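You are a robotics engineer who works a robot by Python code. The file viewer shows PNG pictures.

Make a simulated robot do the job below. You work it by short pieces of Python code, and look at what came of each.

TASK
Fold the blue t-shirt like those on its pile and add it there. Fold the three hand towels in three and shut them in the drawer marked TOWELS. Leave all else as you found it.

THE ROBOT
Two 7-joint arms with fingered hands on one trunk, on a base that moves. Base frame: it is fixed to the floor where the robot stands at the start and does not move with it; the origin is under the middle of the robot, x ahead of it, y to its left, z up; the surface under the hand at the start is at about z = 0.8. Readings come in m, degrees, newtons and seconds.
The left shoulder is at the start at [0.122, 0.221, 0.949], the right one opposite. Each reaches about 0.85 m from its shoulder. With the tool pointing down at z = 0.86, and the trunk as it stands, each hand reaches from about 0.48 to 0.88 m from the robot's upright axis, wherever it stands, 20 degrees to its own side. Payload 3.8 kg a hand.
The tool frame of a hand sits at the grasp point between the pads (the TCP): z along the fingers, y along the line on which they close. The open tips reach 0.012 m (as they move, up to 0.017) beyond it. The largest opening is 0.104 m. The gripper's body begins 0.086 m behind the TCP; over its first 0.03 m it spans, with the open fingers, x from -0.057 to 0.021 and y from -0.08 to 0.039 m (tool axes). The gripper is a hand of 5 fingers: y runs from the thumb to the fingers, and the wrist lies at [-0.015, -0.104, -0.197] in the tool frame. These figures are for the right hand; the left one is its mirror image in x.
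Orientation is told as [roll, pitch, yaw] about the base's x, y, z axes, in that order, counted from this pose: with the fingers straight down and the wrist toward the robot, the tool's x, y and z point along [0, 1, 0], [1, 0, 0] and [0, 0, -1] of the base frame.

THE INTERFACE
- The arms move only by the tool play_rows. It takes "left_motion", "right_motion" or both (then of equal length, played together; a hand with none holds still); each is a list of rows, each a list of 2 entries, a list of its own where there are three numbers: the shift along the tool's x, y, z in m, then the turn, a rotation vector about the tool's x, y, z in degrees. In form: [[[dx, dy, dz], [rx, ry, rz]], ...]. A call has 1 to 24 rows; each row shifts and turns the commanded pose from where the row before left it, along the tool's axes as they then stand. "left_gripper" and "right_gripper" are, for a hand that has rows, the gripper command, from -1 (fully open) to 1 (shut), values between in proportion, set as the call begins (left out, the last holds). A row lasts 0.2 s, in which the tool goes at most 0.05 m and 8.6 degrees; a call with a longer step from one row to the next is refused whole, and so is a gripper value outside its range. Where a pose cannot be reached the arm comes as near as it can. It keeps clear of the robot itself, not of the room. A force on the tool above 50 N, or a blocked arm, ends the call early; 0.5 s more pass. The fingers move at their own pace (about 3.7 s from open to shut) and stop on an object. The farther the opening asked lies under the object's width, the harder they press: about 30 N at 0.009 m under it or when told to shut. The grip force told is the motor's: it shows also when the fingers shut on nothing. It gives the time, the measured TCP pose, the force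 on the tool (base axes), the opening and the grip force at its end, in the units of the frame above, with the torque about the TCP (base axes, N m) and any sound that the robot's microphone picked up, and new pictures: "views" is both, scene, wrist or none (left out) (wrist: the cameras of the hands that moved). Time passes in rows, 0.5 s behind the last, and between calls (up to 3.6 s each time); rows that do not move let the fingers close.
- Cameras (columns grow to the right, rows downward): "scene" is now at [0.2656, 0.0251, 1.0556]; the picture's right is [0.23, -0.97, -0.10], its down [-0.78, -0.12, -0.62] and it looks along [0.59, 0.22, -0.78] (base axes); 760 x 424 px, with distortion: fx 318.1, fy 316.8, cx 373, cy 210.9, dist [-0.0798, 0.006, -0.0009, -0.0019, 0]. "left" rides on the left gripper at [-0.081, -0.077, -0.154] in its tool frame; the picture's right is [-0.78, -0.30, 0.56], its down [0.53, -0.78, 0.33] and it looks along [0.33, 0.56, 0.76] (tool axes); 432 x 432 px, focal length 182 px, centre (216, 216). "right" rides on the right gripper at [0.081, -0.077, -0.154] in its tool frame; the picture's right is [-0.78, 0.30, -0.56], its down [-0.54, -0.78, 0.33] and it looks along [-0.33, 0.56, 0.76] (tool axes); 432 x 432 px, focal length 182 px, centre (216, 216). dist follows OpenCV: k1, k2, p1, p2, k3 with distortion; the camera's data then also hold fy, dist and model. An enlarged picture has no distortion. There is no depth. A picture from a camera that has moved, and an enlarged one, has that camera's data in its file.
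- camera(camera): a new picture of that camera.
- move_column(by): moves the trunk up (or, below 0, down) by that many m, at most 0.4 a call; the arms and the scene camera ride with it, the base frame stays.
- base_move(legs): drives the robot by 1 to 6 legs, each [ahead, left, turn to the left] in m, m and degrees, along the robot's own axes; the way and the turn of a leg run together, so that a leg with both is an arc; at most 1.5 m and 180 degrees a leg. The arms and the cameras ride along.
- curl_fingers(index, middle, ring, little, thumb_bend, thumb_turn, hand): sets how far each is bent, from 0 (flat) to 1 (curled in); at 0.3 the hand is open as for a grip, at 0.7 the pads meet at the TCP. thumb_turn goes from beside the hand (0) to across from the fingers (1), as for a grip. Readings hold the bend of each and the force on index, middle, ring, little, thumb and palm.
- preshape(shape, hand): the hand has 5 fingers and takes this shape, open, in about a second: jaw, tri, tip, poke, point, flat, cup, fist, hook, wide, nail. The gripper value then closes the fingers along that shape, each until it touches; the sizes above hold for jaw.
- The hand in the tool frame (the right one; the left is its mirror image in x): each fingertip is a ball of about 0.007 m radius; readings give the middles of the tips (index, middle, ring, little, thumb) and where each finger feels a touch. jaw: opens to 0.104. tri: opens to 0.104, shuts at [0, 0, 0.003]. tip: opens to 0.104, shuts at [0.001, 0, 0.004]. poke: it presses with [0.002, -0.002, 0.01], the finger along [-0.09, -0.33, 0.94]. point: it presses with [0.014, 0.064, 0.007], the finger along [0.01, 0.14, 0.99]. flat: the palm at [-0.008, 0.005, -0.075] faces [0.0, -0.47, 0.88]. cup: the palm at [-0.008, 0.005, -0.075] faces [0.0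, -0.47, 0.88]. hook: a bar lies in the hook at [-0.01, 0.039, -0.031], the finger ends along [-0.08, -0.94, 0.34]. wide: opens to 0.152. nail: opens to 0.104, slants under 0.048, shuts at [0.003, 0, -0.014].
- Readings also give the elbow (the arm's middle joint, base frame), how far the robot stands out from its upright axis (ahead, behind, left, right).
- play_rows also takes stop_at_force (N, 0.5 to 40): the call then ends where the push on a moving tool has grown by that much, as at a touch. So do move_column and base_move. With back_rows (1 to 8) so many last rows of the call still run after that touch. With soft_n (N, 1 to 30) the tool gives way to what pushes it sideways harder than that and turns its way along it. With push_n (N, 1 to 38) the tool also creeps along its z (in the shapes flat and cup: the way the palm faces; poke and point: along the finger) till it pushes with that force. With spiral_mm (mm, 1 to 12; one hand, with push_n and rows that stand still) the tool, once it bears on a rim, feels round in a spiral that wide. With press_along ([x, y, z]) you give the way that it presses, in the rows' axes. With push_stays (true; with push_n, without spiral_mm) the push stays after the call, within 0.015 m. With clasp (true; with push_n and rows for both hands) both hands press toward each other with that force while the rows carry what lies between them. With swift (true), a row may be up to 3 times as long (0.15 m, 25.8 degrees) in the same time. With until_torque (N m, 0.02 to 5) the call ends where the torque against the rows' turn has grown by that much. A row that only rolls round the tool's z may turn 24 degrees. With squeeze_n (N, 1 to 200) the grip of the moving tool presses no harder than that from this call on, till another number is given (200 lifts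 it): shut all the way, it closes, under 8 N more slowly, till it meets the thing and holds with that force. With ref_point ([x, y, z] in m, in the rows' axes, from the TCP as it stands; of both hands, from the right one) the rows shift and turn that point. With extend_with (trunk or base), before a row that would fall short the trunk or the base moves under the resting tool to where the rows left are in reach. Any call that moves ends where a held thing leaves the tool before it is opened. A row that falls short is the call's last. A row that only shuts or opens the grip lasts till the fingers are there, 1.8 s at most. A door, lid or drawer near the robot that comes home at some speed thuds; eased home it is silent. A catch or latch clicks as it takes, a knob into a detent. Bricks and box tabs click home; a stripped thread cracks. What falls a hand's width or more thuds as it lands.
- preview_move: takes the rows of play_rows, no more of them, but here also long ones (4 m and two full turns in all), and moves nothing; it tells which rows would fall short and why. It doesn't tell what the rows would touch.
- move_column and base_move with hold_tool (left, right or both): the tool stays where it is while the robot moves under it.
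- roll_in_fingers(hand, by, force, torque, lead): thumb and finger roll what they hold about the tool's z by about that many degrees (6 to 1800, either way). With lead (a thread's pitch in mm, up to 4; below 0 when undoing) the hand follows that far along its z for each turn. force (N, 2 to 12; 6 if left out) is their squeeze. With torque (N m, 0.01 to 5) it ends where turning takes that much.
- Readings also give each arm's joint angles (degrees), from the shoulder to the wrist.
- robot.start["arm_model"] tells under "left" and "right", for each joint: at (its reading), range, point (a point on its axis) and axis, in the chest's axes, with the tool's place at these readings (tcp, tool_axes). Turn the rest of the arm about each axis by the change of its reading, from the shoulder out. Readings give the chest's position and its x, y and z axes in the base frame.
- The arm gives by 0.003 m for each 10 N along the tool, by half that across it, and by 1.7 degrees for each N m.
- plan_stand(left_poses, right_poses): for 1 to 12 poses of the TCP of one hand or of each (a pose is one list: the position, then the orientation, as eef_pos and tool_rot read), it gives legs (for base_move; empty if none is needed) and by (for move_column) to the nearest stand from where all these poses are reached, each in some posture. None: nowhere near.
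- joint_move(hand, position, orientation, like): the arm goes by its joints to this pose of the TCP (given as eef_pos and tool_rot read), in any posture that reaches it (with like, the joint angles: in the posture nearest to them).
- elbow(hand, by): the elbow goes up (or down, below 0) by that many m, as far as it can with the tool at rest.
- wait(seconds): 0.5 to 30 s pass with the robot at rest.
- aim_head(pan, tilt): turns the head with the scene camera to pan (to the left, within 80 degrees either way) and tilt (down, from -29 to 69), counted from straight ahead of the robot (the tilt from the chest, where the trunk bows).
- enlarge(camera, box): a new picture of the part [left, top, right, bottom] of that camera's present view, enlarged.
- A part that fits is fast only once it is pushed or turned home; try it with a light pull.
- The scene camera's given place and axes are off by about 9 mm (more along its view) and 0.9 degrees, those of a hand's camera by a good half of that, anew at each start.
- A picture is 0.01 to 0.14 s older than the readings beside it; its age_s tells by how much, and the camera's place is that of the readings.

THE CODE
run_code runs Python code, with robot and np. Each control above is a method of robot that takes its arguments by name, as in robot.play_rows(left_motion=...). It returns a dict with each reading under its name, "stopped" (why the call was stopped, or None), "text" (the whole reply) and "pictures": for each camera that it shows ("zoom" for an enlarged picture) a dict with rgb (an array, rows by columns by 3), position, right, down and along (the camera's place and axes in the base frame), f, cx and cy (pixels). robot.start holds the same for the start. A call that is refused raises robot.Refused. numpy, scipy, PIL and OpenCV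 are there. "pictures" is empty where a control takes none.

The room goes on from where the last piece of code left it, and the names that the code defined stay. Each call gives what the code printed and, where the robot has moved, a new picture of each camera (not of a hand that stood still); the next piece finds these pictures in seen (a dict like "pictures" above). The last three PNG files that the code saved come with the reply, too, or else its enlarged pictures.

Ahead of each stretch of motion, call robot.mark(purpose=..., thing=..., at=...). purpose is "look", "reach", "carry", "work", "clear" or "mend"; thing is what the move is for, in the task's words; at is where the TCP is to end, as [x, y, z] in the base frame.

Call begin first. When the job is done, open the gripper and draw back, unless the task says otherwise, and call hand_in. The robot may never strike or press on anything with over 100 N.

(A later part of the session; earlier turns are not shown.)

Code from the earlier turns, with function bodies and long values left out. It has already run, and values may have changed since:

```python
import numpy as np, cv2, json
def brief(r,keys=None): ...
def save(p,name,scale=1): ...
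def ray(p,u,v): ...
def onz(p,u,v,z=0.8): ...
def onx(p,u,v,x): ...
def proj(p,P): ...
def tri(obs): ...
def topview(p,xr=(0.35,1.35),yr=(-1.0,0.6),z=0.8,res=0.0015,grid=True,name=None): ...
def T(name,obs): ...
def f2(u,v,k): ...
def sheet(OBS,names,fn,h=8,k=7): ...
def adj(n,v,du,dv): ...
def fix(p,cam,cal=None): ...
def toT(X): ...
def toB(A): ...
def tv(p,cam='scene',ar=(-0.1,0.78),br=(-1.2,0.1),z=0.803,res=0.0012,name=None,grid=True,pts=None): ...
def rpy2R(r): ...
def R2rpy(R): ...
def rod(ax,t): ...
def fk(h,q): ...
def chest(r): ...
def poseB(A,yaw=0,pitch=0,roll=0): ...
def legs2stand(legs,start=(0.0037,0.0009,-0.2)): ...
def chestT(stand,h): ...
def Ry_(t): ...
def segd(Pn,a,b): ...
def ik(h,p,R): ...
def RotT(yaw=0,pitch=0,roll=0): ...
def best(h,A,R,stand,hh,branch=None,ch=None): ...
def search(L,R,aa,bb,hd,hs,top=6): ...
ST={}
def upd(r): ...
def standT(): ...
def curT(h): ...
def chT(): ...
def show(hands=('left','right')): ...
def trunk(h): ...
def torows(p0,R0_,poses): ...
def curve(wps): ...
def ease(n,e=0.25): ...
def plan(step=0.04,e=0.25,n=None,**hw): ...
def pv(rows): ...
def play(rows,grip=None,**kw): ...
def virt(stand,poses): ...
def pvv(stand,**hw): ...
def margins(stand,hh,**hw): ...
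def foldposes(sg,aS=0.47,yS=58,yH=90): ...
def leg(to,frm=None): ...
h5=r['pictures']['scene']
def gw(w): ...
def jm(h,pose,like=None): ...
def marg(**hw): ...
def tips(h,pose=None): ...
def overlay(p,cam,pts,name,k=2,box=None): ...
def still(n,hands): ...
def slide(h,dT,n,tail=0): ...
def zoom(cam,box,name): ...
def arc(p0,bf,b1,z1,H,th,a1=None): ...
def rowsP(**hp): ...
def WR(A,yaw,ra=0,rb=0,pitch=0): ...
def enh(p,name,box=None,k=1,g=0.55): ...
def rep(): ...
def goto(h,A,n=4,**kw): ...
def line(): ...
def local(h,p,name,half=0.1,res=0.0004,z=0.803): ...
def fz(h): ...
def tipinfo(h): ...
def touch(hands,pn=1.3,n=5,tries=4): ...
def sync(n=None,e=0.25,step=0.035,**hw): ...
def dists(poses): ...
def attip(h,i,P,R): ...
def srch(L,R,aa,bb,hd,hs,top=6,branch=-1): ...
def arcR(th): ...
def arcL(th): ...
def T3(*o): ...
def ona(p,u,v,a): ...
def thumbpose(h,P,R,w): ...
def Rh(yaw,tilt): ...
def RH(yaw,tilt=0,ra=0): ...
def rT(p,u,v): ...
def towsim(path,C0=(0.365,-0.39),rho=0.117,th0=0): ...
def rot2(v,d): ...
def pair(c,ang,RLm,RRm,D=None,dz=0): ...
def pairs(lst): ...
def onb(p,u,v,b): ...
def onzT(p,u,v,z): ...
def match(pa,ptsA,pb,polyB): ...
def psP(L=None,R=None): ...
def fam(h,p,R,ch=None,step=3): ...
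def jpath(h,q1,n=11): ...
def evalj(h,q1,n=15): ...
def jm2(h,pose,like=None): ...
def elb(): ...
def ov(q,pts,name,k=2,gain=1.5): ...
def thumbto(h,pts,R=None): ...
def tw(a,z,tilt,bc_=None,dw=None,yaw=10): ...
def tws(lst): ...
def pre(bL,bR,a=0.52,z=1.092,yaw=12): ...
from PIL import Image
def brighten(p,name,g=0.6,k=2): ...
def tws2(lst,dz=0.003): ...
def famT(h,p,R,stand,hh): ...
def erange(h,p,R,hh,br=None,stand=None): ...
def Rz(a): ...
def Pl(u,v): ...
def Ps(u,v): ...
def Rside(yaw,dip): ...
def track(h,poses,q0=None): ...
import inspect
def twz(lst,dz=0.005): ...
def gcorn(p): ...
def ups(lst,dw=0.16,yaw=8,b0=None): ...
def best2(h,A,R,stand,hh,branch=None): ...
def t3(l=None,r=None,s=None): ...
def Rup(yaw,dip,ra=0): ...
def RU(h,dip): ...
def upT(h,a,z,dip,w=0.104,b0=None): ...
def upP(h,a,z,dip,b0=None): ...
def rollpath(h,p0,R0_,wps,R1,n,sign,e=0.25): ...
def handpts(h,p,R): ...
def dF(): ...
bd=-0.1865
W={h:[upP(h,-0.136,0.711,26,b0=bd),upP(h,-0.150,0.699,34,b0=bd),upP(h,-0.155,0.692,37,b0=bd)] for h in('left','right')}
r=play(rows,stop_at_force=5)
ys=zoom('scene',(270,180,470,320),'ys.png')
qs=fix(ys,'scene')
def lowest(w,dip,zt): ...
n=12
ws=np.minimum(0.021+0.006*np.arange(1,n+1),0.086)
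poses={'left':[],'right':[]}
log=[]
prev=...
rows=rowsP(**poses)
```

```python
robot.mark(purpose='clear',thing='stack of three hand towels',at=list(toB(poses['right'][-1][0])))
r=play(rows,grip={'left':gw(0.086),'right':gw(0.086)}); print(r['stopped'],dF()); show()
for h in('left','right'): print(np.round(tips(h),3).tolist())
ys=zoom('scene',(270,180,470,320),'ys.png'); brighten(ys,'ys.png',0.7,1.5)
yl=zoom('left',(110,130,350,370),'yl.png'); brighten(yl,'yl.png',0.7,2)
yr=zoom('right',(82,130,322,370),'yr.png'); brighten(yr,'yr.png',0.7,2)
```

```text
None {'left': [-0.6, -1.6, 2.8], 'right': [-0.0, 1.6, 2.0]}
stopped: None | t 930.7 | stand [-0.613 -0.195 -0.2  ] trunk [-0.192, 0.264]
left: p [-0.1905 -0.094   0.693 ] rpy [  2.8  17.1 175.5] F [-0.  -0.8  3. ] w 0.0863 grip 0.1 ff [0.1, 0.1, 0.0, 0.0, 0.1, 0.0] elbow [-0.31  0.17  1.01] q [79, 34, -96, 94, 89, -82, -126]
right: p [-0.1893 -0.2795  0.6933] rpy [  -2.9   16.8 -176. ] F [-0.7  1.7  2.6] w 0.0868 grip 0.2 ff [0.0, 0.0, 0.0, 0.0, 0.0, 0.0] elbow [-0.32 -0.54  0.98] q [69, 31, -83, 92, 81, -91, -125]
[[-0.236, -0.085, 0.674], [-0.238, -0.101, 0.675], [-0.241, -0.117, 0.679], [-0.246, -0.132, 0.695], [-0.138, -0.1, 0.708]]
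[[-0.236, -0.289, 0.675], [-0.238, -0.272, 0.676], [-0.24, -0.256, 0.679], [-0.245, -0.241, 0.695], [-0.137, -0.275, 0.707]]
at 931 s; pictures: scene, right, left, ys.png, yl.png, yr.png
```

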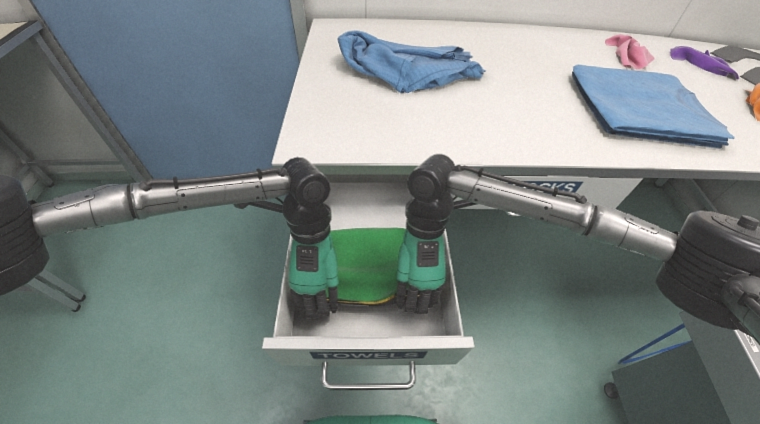

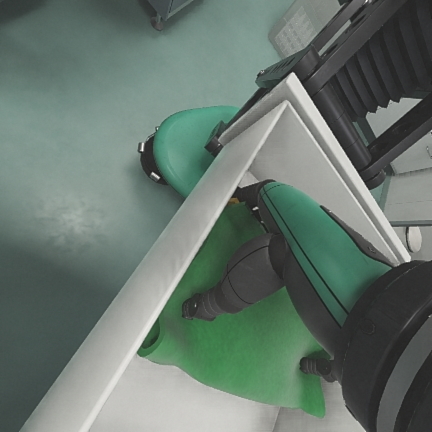

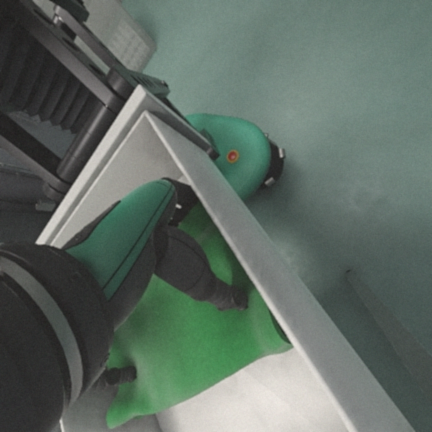

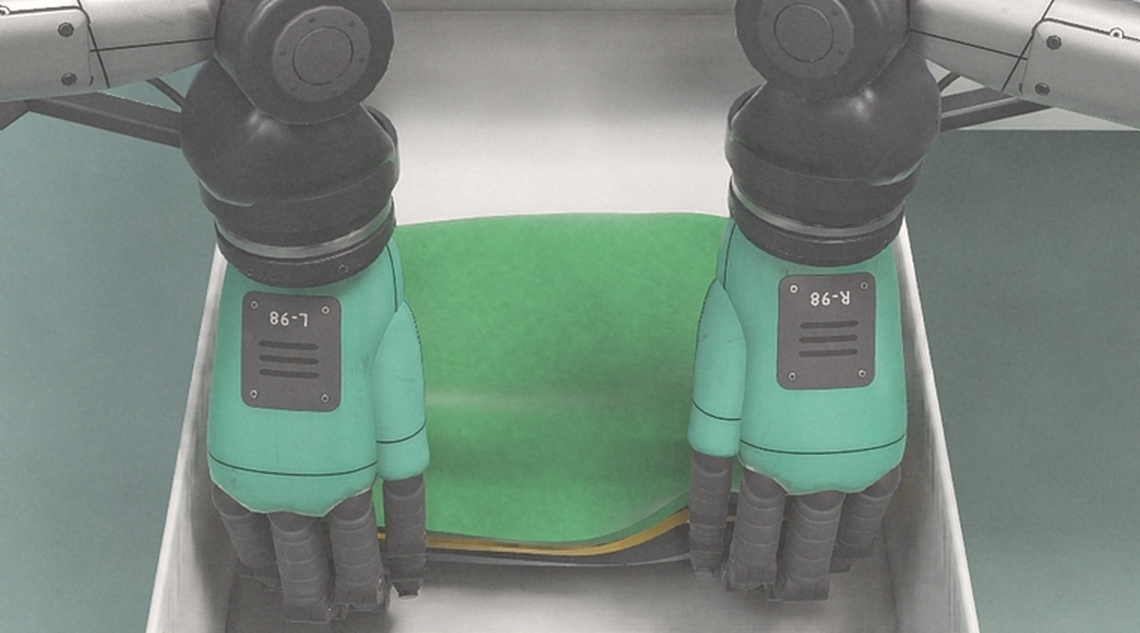

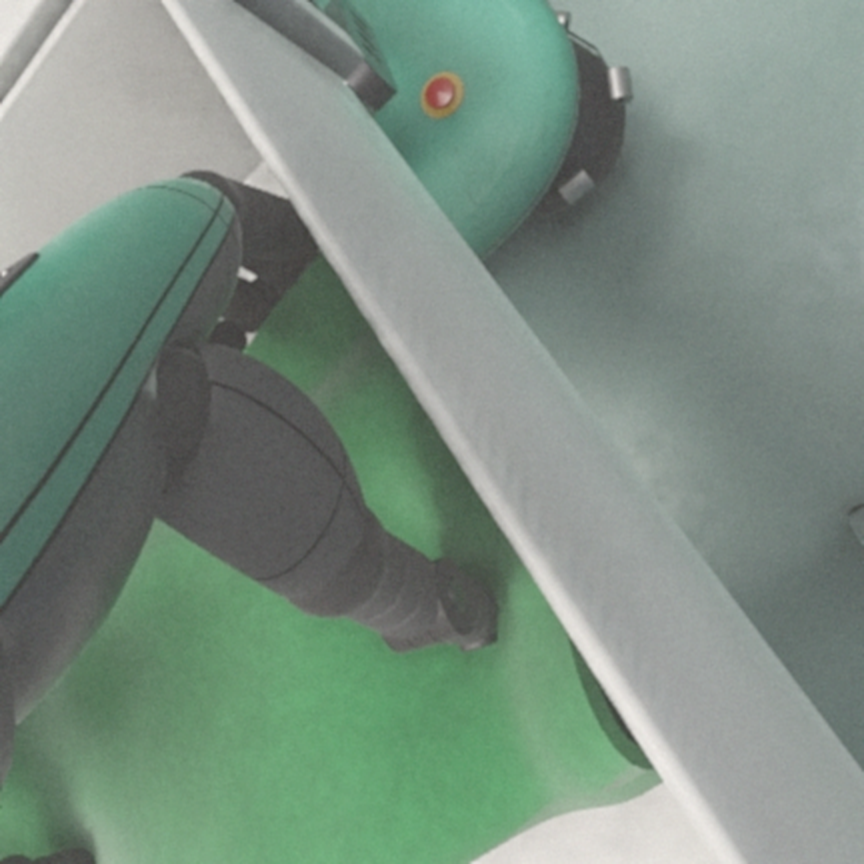

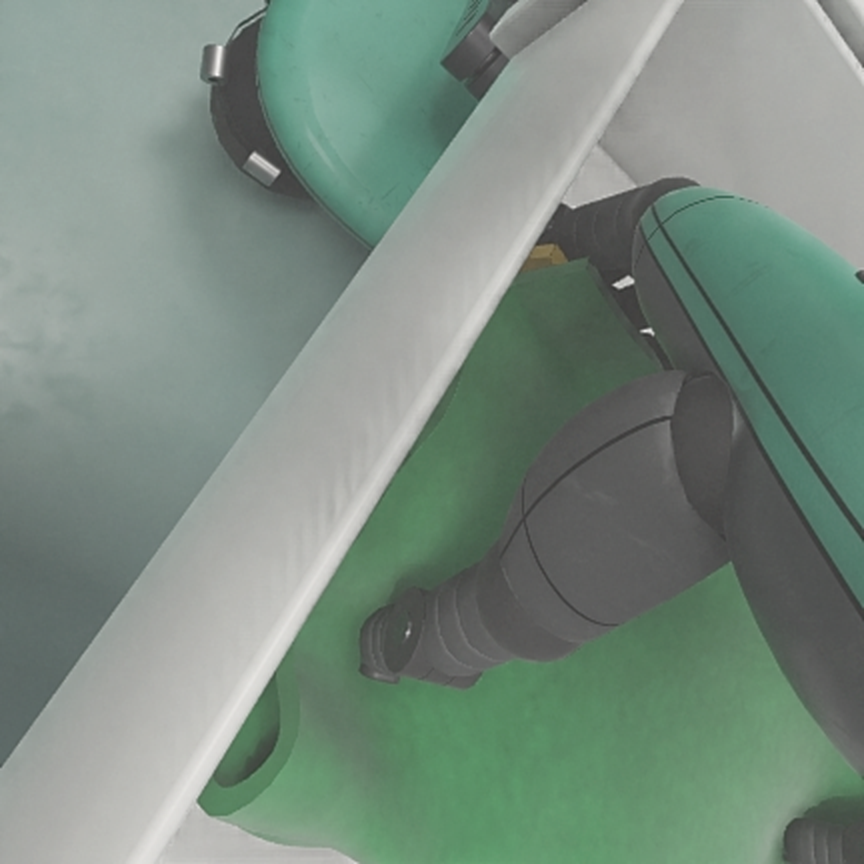

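```python
sc=fix(seen['scene'],'scene'); print('front wall inner top',onzT(sc,368,337,0.767))
W={}
for h in('left','right'):
    a_=upT(h,-0.140,0.712,73,w=0.1,b0=bd); b_=upT(h,-0.150,0.728,66,w=0.1,b0=bd); c_=upT(h,-0.158,0.745,63,w=0.1,b0=bd)
    W[h]=[a_,b_,c_]
rows,poses=sync(n=9,**W)
print(np.round([ (x[0]+x[1]@np.array([0,0.059,0.003]))[[0,2]] for x in poses['right']],3).tolist())
r=play(rows,grip={'left':-1,'right':-1}); print(r['stopped'],dF())
ys=zoom('scene',(270,200,470,340),'ys.png'); brighten(ys,'ys.png',0.7,1.5)
```

```text
front wall inner top [-0.319 -0.187  0.767]
[[-0.248, 0.675], [-0.251, 0.677], [-0.253, 0.678], [-0.254, 0.678], [-0.254, 0.678], [-0.256, 0.679], [-0.258, 0.683], [-0.26, 0.688], [-0.261, 0.691]]
None {'left': [-0.1, -0.3, -0.2], 'right': [0.1, 0.4, -0.3]}
at 933 s; pictures: scene, right, left, ys.png
```

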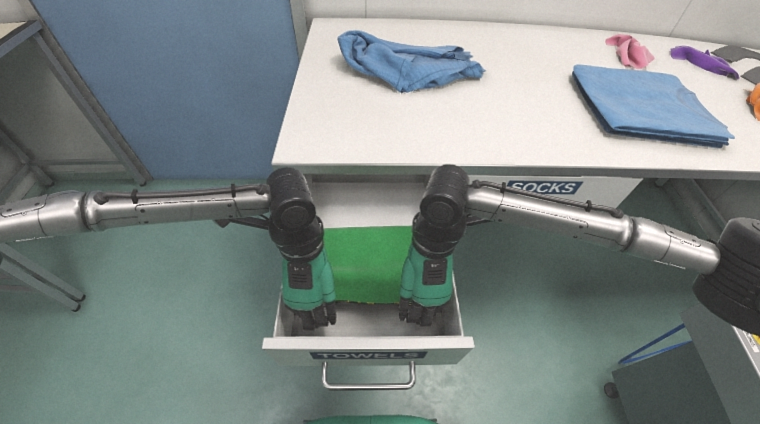

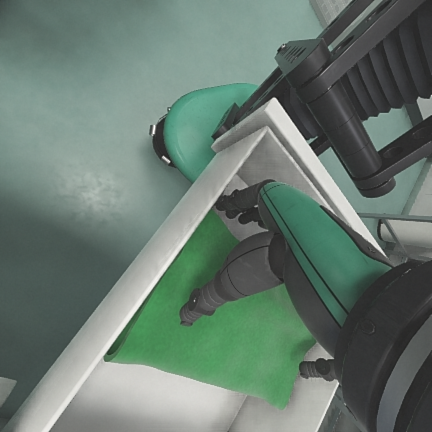

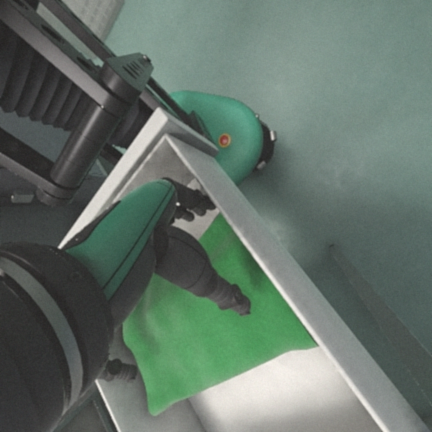

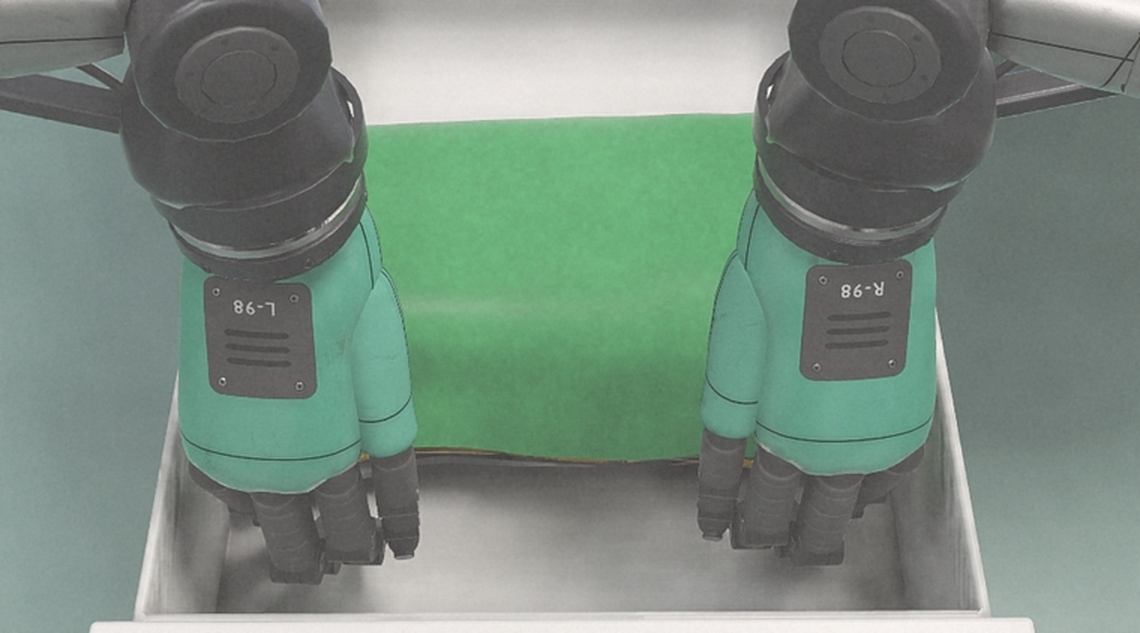

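```python
import os,glob
fs=sorted(glob.glob('*.png'),key=os.path.getmtime); print(os.getcwd(),len(fs)); print([f for f in fs if not f[0].isdigit()]); print([f for f in fs if f[0].isdigit()][:30])
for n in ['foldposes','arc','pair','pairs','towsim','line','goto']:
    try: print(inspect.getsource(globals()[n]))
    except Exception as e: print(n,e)
save(robot.start['pictures']['scene'],'st.png',1.5)
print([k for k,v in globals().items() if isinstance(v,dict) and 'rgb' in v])
```

```text
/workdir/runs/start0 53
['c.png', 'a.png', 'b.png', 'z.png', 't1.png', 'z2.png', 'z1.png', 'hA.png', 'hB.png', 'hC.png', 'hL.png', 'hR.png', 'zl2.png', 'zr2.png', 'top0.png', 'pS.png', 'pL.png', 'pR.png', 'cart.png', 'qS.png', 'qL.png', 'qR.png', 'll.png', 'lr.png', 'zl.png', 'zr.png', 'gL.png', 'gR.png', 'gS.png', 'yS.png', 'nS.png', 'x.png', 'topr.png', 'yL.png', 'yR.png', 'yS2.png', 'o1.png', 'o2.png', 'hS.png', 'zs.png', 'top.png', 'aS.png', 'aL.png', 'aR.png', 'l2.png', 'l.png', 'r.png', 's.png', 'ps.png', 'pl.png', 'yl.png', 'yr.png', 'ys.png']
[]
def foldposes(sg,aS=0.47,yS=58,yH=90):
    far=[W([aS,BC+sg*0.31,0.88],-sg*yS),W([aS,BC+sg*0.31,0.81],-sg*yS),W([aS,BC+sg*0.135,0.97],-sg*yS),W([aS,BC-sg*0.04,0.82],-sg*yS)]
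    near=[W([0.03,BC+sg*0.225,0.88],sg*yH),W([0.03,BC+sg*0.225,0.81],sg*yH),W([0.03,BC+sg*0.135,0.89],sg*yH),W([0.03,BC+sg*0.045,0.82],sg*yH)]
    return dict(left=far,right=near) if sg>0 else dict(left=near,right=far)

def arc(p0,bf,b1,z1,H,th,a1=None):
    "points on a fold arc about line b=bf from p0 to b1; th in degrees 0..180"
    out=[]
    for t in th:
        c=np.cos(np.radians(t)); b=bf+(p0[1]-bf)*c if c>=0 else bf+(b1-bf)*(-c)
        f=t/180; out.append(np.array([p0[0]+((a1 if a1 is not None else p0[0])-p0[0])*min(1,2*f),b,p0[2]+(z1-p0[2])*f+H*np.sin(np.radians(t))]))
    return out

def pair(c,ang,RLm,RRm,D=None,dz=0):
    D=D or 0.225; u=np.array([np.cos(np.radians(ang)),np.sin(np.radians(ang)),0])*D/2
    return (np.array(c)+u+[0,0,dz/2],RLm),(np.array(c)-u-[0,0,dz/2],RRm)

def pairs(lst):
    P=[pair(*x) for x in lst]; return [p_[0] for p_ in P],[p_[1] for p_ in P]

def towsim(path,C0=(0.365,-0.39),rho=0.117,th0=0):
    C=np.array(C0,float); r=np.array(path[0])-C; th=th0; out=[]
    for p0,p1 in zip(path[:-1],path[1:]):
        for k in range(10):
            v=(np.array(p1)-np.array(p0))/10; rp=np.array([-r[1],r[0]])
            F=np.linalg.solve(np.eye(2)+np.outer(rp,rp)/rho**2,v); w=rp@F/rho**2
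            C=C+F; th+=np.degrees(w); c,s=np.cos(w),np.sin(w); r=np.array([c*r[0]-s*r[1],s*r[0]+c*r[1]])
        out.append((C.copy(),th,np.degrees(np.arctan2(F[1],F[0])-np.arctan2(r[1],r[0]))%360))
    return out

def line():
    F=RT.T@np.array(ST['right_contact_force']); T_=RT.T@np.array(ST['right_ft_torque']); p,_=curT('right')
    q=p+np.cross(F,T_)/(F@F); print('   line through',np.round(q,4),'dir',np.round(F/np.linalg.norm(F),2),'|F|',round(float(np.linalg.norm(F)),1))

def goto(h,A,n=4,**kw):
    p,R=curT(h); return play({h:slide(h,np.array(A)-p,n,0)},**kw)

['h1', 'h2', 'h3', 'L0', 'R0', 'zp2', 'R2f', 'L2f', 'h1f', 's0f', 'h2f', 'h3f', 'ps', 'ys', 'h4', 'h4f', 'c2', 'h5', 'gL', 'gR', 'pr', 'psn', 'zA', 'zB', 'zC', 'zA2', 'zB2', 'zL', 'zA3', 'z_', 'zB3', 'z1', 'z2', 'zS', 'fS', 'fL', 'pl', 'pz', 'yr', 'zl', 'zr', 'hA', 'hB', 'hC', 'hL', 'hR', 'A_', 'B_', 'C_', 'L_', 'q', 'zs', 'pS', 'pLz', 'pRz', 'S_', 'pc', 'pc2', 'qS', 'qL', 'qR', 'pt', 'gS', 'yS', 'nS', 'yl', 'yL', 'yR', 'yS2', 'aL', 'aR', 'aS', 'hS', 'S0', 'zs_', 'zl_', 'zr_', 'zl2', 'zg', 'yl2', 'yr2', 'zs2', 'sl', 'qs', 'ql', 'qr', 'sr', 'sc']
at 933 s; pictures: st.png
```

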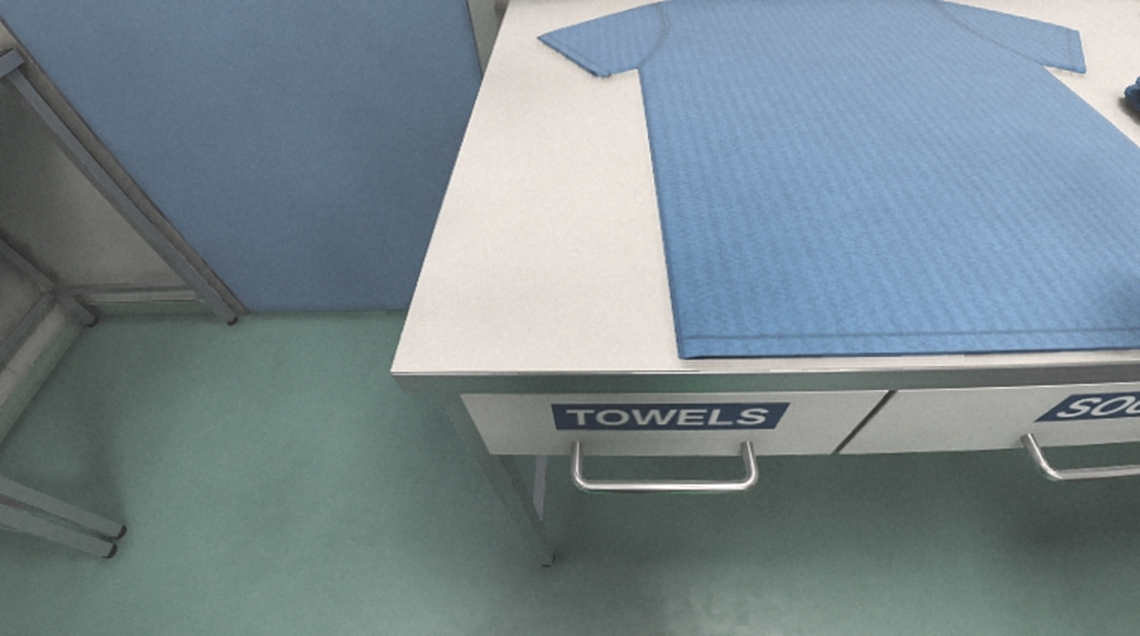

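View /workdir/runs/start0/top0.png

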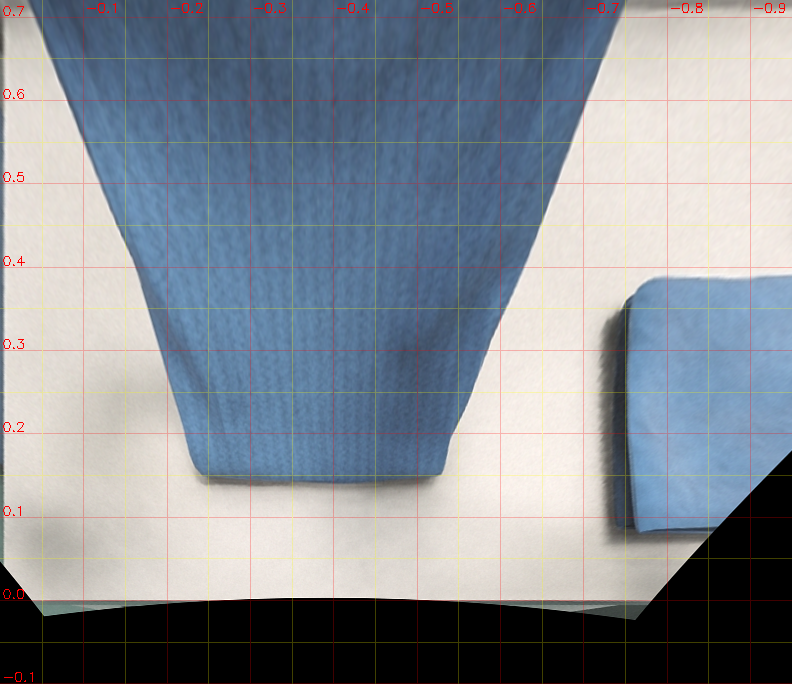

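```python
print('BC',globals().get('BC'))
ims=[]
for nme in ('h1','h2','h3','h4','h5'):
    p=globals()[nme]; ims.append(cv2.resize(p['rgb'],(570,318)))
ims.append(cv2.resize(robot.start['pictures']['scene']['rgb'],(570,318)))
Image.fromarray(np.vstack([np.hstack(ims[:2]),np.hstack(ims[2:4]),np.hstack(ims[4:6])])).save('old.png')
ys=zoom('scene',(325,20,495,110),'ys.png'); brighten(ys,'ys.png',0.9,1.5)
```

```text
BC -0.437
at 933 s; pictures: old.png, ys.png
```

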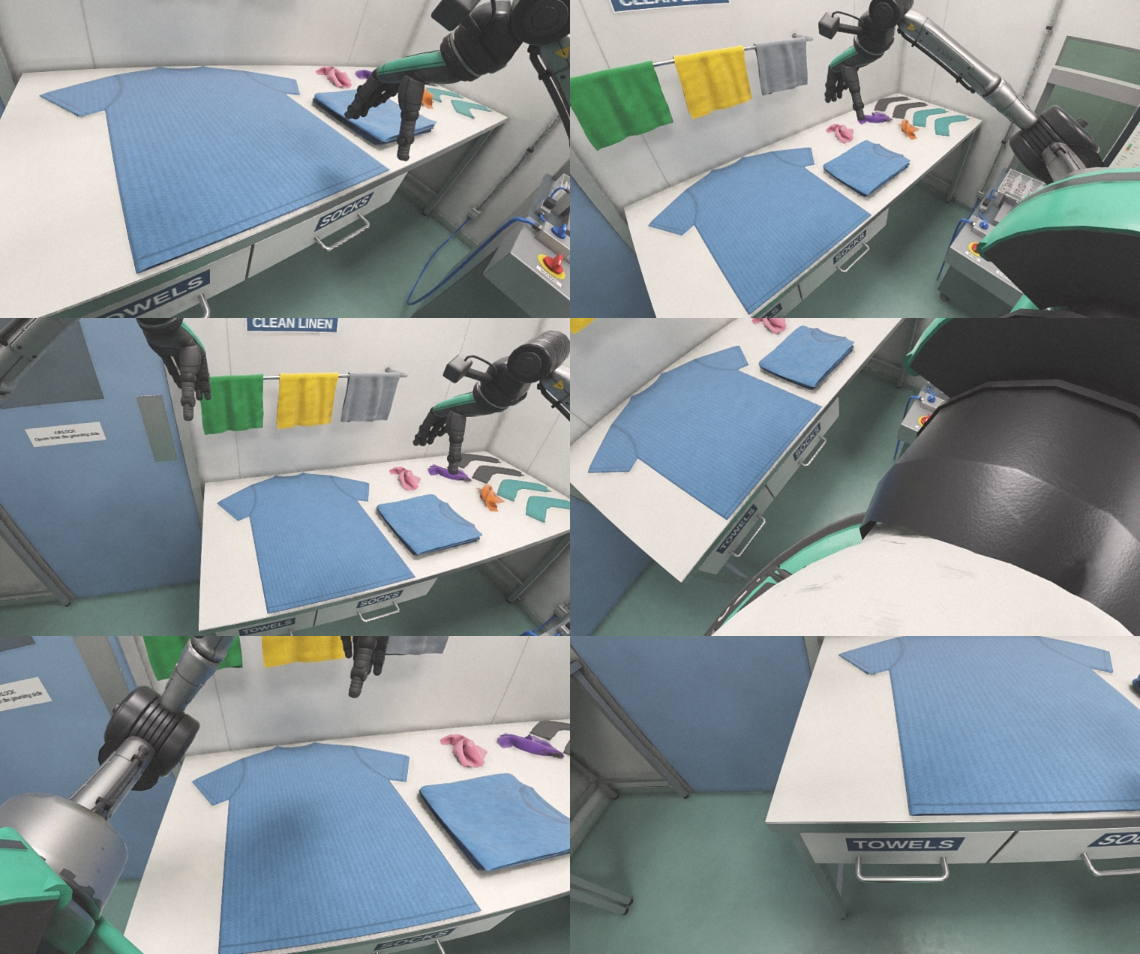

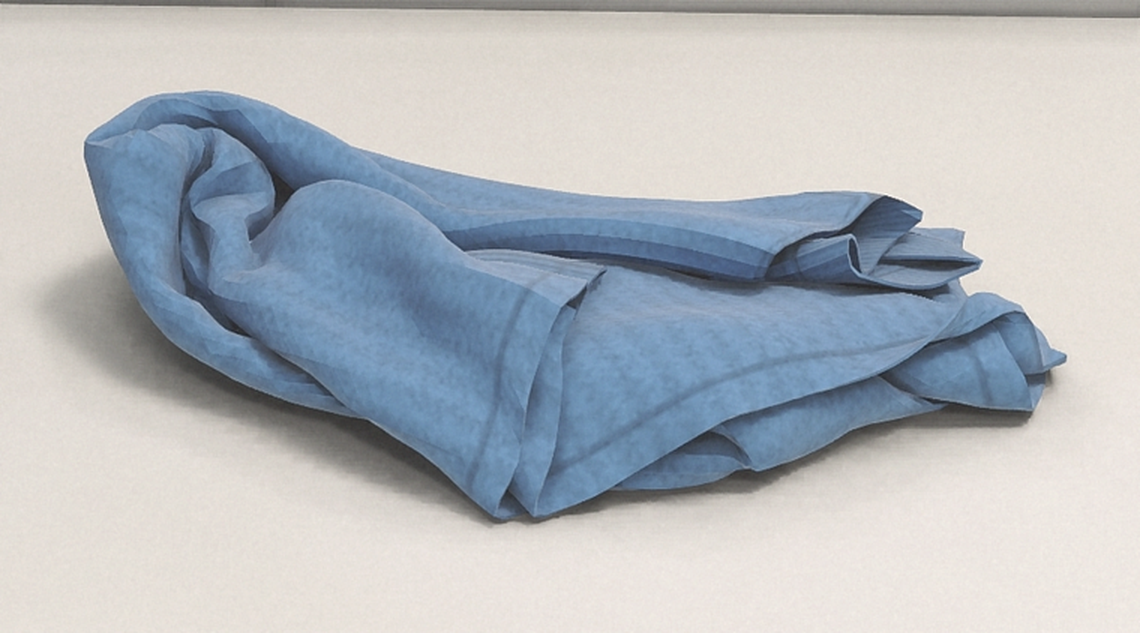

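```python
im=tv(h5,ar=(-0.05,0.75),br=(-1.15,0.05),res=0.0011,name='top0.png')
im=tv(ys,ar=(0.15,0.6),br=(-0.55,-0.03),z=0.815,res=0.0006,name='top.png')
```

```text
at 933 s; pictures: top0.png, top.png
```

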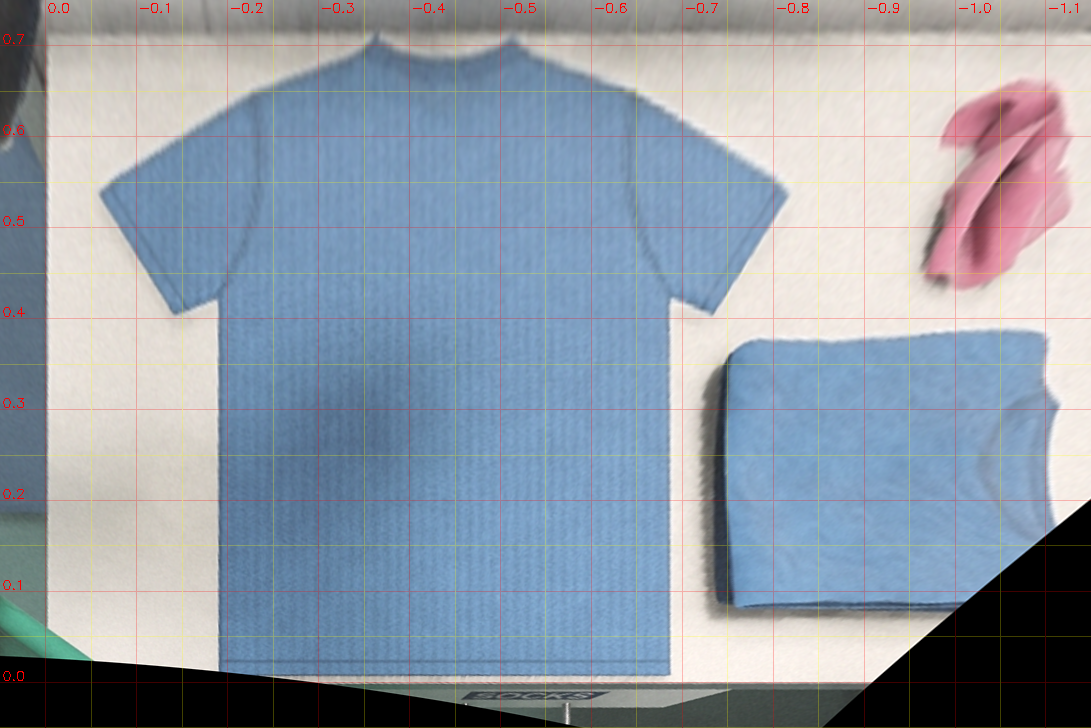

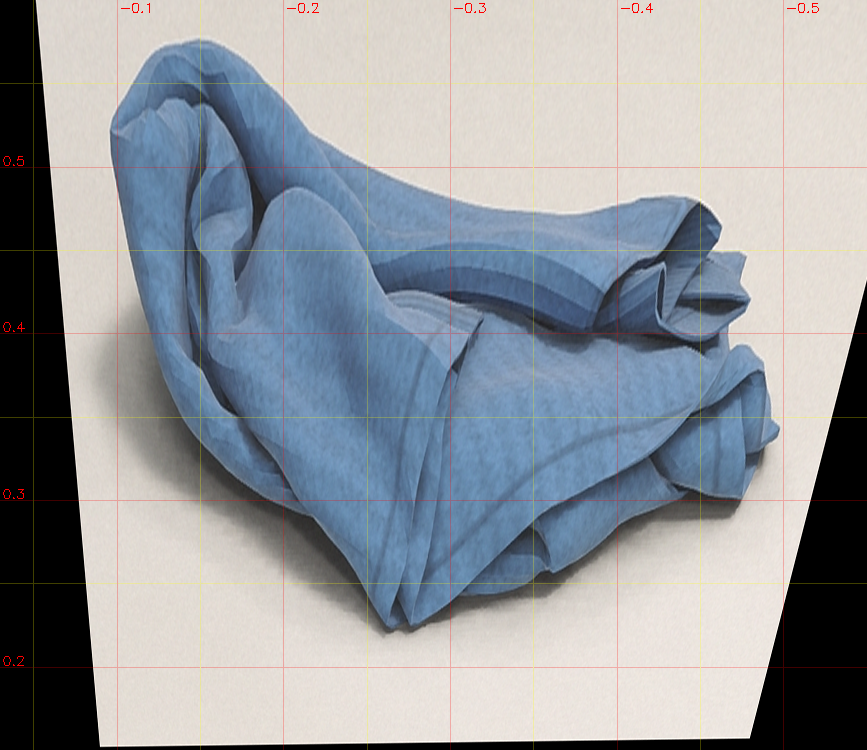

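```python
W={}
for h,s in(('left',1),('right',-1)):
    p,R=curT(h); W[h]=[(p+[0.003,0,0.06],RU(h,60)),(np.array([-0.195,bd+s*0.115,0.86]),RU(h,52))]
W['left'][1]=(np.array([-0.16,0.0,0.89]),RU('left',48))
rows,poses=sync(step=0.025,**W)
for h in poses: print(h,track(h,poses[h]))
robot.mark(purpose='clear',thing='stack of three hand towels',at=list(toB(W['right'][-1][0])))
r=play(rows); show()
ys=zoom('scene',(270,200,470,340),'ys.png'); brighten(ys,'ys.png',0.7,1.5)
yl=zoom('left',(150,150,400,400),'yl.png'); brighten(yl,'yl.png',0.7,2)
yr=zoom('right',(82,170,322,410),'yr.png'); brighten(yr,'yr.png',0.7,2)
```

```text
left {'margin': 18, 'q': [101, 63, -92, 126, 87, -84, -121], 'elbow_low': 1.037, 'dmax': 0.396}
right {'margin': 18, 'q': [79, 47, -74, 126, 78, -95, -109], 'elbow_low': 0.99, 'dmax': 0.402}
stopped: None | t 935.4 | stand [-0.613 -0.195 -0.2  ] trunk [-0.192, 0.264]
left: p [-0.1606 -0.0005  0.8909] rpy [  4.2  42.3 177.6] F [0.7 0.7 0.5] w 0.0982 grip 0.1 ff [0.0, 0.0, 0.0, 0.0, 0.0, 0.0] elbow [-0.4   0.28  1.1 ] q [96, 64, -86, 126, 86, -86, -123]
right: p [-0.1947 -0.3016  0.8601] rpy [  -4.1   38.3 -177.5] F [-0.8  0.3  0.8] w 0.1 grip 0.1 ff [0.0, 0.0, 0.1, 0.1, 0.0, 0.0] elbow [-0.34 -0.61  1.04] q [79, 47, -74, 126, 78, -95, -110]
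at 935 s; pictures: scene, right, left, ys.png, yl.png, yr.png
```

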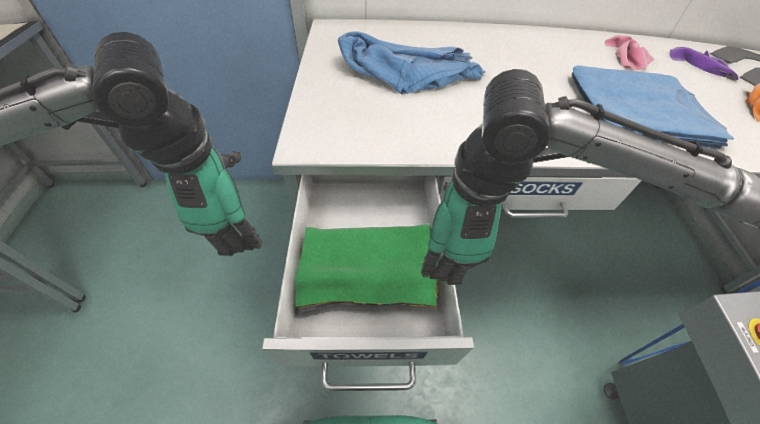

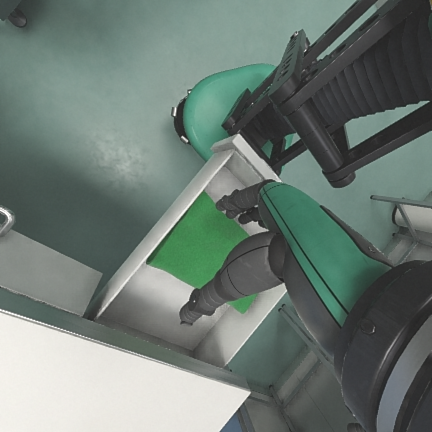

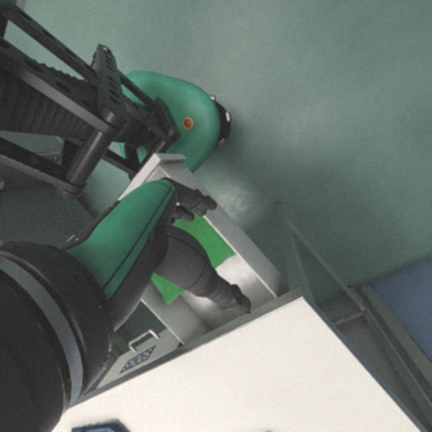

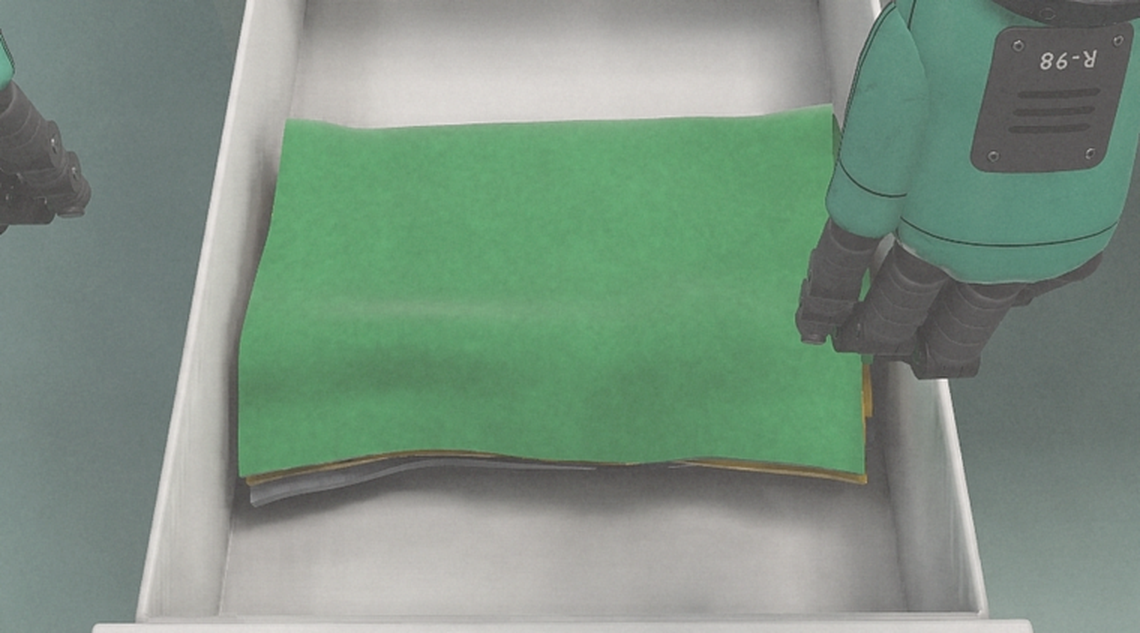

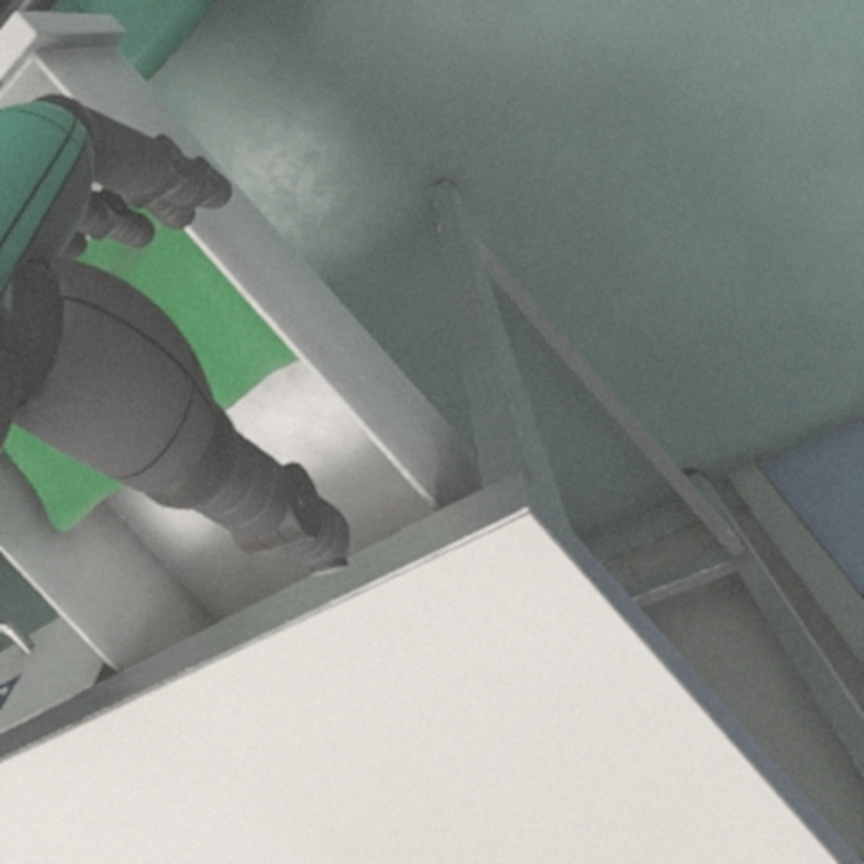

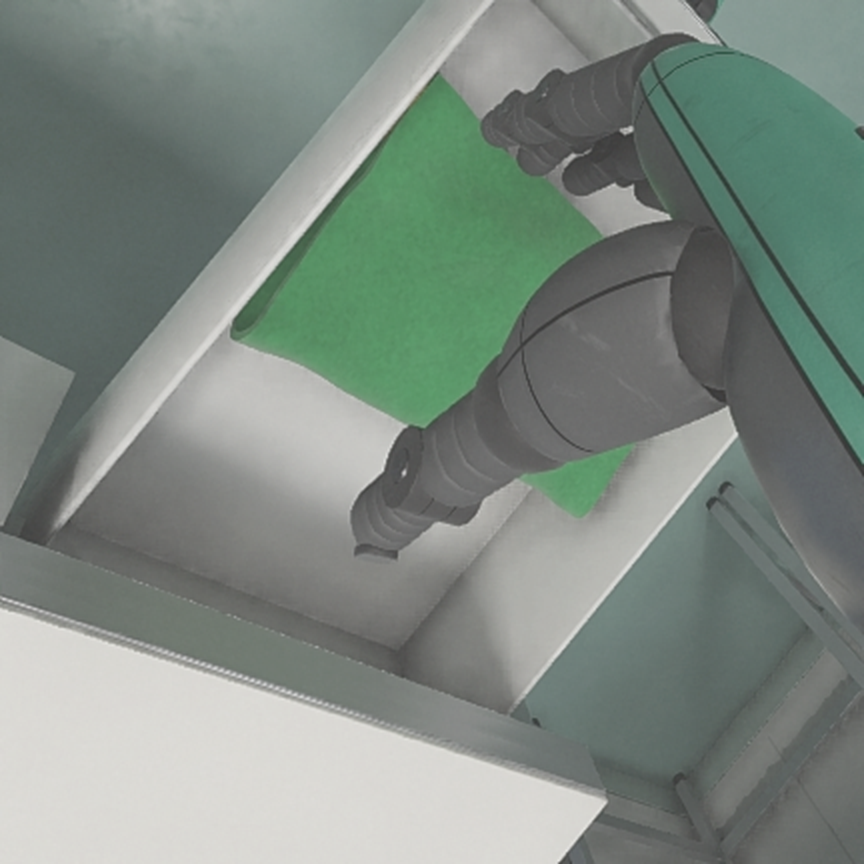

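```python
qs=fix(ys,'scene'); qr=fix(yr,'right'); ql=fix(yl,'left')
a1=t3(r=(582,515),s=(287,121)); a2=t3(l=(63,528),r=(235,335),s=(832,104)); print(a1,a2)
if max(a1[0][2],a2[0][2])<0.752:
    robot.mark(purpose='reach',thing='TOWELS drawer',at=list(toB(np.array([-0.35,-0.2,0.732]))))
    r=upd(robot.base_move(legs=[leg((-0.725,-0.195,0))])); show()
    sc=fix(r['pictures']['scene'],'scene')
    W_=[(np.array([-0.355,-0.26,0.83]),Rup(5,48,3)),(np.array([-0.365,-0.215,0.775]),Rup(3,42,0)),(np.array([-0.362,-0.205,0.735]),Rup(0,38,0))]
    rows,poses=sync(step=0.02,right=W_); print(track('right',poses['right']),pv(rows)['text'][:300])
```

```text
(array([-0.1004, -0.0678,  0.7323]), [0.0021, 0.0021]) (array([-0.0887, -0.3068,  0.7333]), [0.0056, 0.0013, 0.0044])
stopped: None | t 937.0 | stand [-0.72  -0.194  0.1  ] trunk [-0.193, 0.263]
left: p [-0.2738 -0.0005  0.8916] rpy [  4.   42.4 177.7] F [0.7 0.8 0.4] w 0.0982 grip 0.0 ff [0.0, 0.0, 0.0, 0.1, 0.0, 0.0] elbow [-0.51  0.28  1.1 ] q [96, 64, -86, 126, 85, -86, -123]
right: p [-0.3076 -0.3019  0.8604] rpy [  -4.1   38.3 -177.4] F [-1.1  0.2  0.5] w 0.1 grip 0.0 ff [0.1, 0.1, 0.1, 0.0, 0.1, 0.0] elbow [-0.46 -0.61  1.04] q [79, 47, -74, 126, 78, -95, -109]
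{'margin': 11, 'q': [76, 41, -81, 133, 67, -93, -97], 'elbow_low': 0.971, 'dmax': 0.355} every row is in reach
right fingertips at the last pose, as now bent (base frame): [[0.04, -0.076, 0.687], [0.038, -0.059, 0.686], [0.031, -0.043, 0.688], [0.016, -0.031, 0.702], [0.109, -0.057, 0.781]]
at 937 s; pictures: scene, right, left
```

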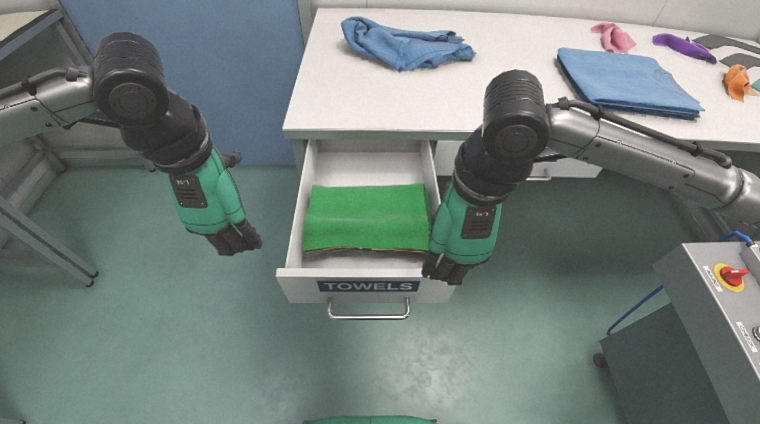

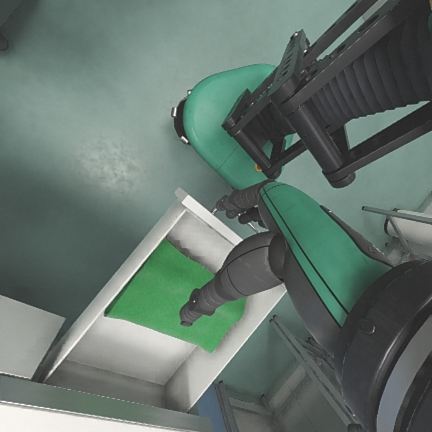

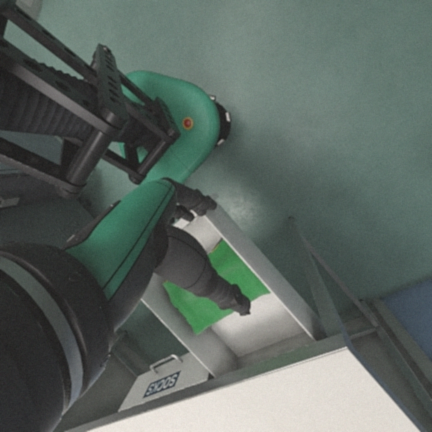

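```python
print('face',onzT(sc,360,276,0.767),'edge',onzT(sc,360,130,0.8))
W_=[(np.array([-0.358,-0.26,0.835]),Rup(5,48,3)),(np.array([-0.374,-0.215,0.785]),Rup(3,42,0)),(np.array([-0.364,-0.205,0.735]),Rup(0,36,0))]
rows,poses=sync(n=18,right=W_); print(track('right',poses['right']),pv(rows)['text'][:30])
r=play(rows,grip={'right':gw(0.004)},squeeze_n=18); show(('right',))
if not r['stopped']:
    robot.mark(purpose='work',thing='TOWELS drawer',at=list(toB(np.array([-0.01,-0.2,0.735]))))
    rows,poses=sync(step=0.016,e=0.3,right=[(np.array([-0.2,-0.2,0.733]),Rup(0,24,0)),(np.array([-0.045,-0.2,0.732]),Rup(0,14,0))]); print(len(rows['right']),track('right',poses['right']),pv(rows)['text'][:30])
    r=play(rows); show(('right',))
```

```text
face [-0.334 -0.174  0.767] edge [-0.006 -0.168  0.8  ]
{'margin': 11, 'q': [76, 41, -80, 133, 67, -94, -96], 'elbow_low': 0.97, 'dmax': 0.351} every row is in reach
right fi
stopped: None | t 941.1 | stand [-0.72  -0.194  0.1  ] trunk [-0.193, 0.263]
right: p [-0.3636 -0.2046  0.736 ] rpy [   0.3   54.  -179.9] F [-1.8 -0.1  4.7] w 0.0495 grip 4.6 ff [0.0, 0.1, 0.0, 0.0, 4.1, 0.0] elbow [-0.43 -0.52  0.96] q [68, 26, -97, 123, 37, -92, -80]
20 {'margin': 22, 'q': [70, 25, -99, 122, 38, -90, -80], 'elbow_low': 0.967, 'dmax': 0.557} every row is in reach
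right fi
stopped: None | t 946.0 | stand [-0.72  -0.194  0.1  ] trunk [-0.193, 0.263]
right: p [-0.0446 -0.1993  0.7329] rpy [  -0.1   76.  -179.9] F [-4.4 -0.2  5.3] w 0.0426 grip 13.1 ff [0.0, 4.0, 0.1, 0.0, 6.4, 0.1] elbow [-0.4  -0.43  0.99] q [76, 9, -94, 64, 31, -57, -104]
at 946 s; pictures: scene, right
```

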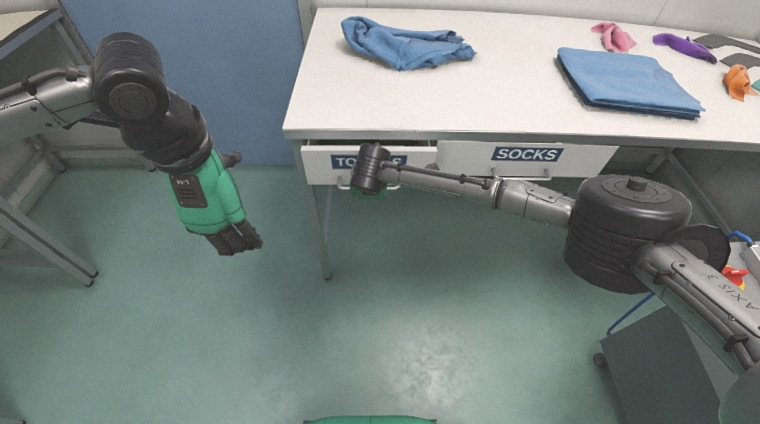

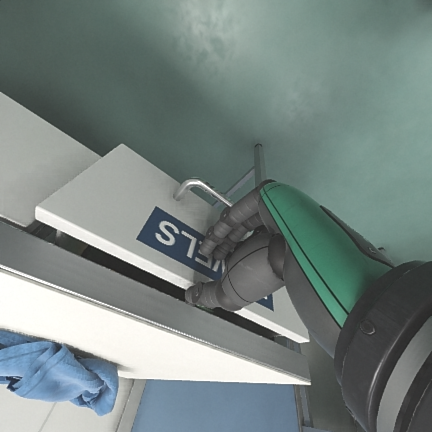

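```python
print(np.round(tips('right'),3).tolist(),ST['right_touch'])
robot.mark(purpose='mend',thing='TOWELS drawer',at=list(toB(np.array([-0.066,-0.2,0.735]))))
r=play({'right':slide('right',[-0.002,0,0.006],2)+slide('right',[-0.022,0,0],3)},grip={'right':gw(0.05)}); show(('right',))
r=play({'right':slide('right',[0.006,0,-0.006],8)},grip={'right':gw(0.012)},squeeze_n=18); show(('right',)); print(np.round(tips('right'),3).tolist())
```

```text
[[-0.044, -0.206, 0.733], [-0.043, -0.188, 0.729], [-0.045, -0.171, 0.732], [-0.057, -0.157, 0.732], [-0.03, -0.2, 0.775]] [None, [-0.0081, -0.0002, 0.0104], None, None, [0.0002, -0.0376, 0.0048]]
stopped: None | t 948.1 | stand [-0.72  -0.194  0.1  ] trunk [-0.193, 0.263]
right: p [-0.0691 -0.1996  0.7368] rpy [ -0.3  75.8 179.8] F [-0.8 -0.4  0.1] w 0.0494 grip 0.1 ff [0.0, 0.1, 0.1, 0.0, 0.1, 0.0] elbow [-0.4  -0.45  0.99] q [76, 13, -94, 72, 29, -61, -101]
stopped: None | t 950.2 | stand [-0.72  -0.194  0.1  ] trunk [-0.193, 0.263]
right: p [-0.0633 -0.1993  0.731 ] rpy [ -0.3  75.8 179.8] F [-1.  -0.2  0.2] w 0.0112 grip 0.0 ff [0.0, 0.0, 0.1, 0.0, 0.0, 0.0] elbow [-0.4  -0.45  0.98] q [75, 12, -94, 70, 29, -60, -102]
[[-0.062, -0.205, 0.718], [-0.063, -0.188, 0.717], [-0.067, -0.171, 0.718], [-0.078, -0.156, 0.718], [-0.057, -0.199, 0.743]]
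at 950 s; pictures: scene, right
```

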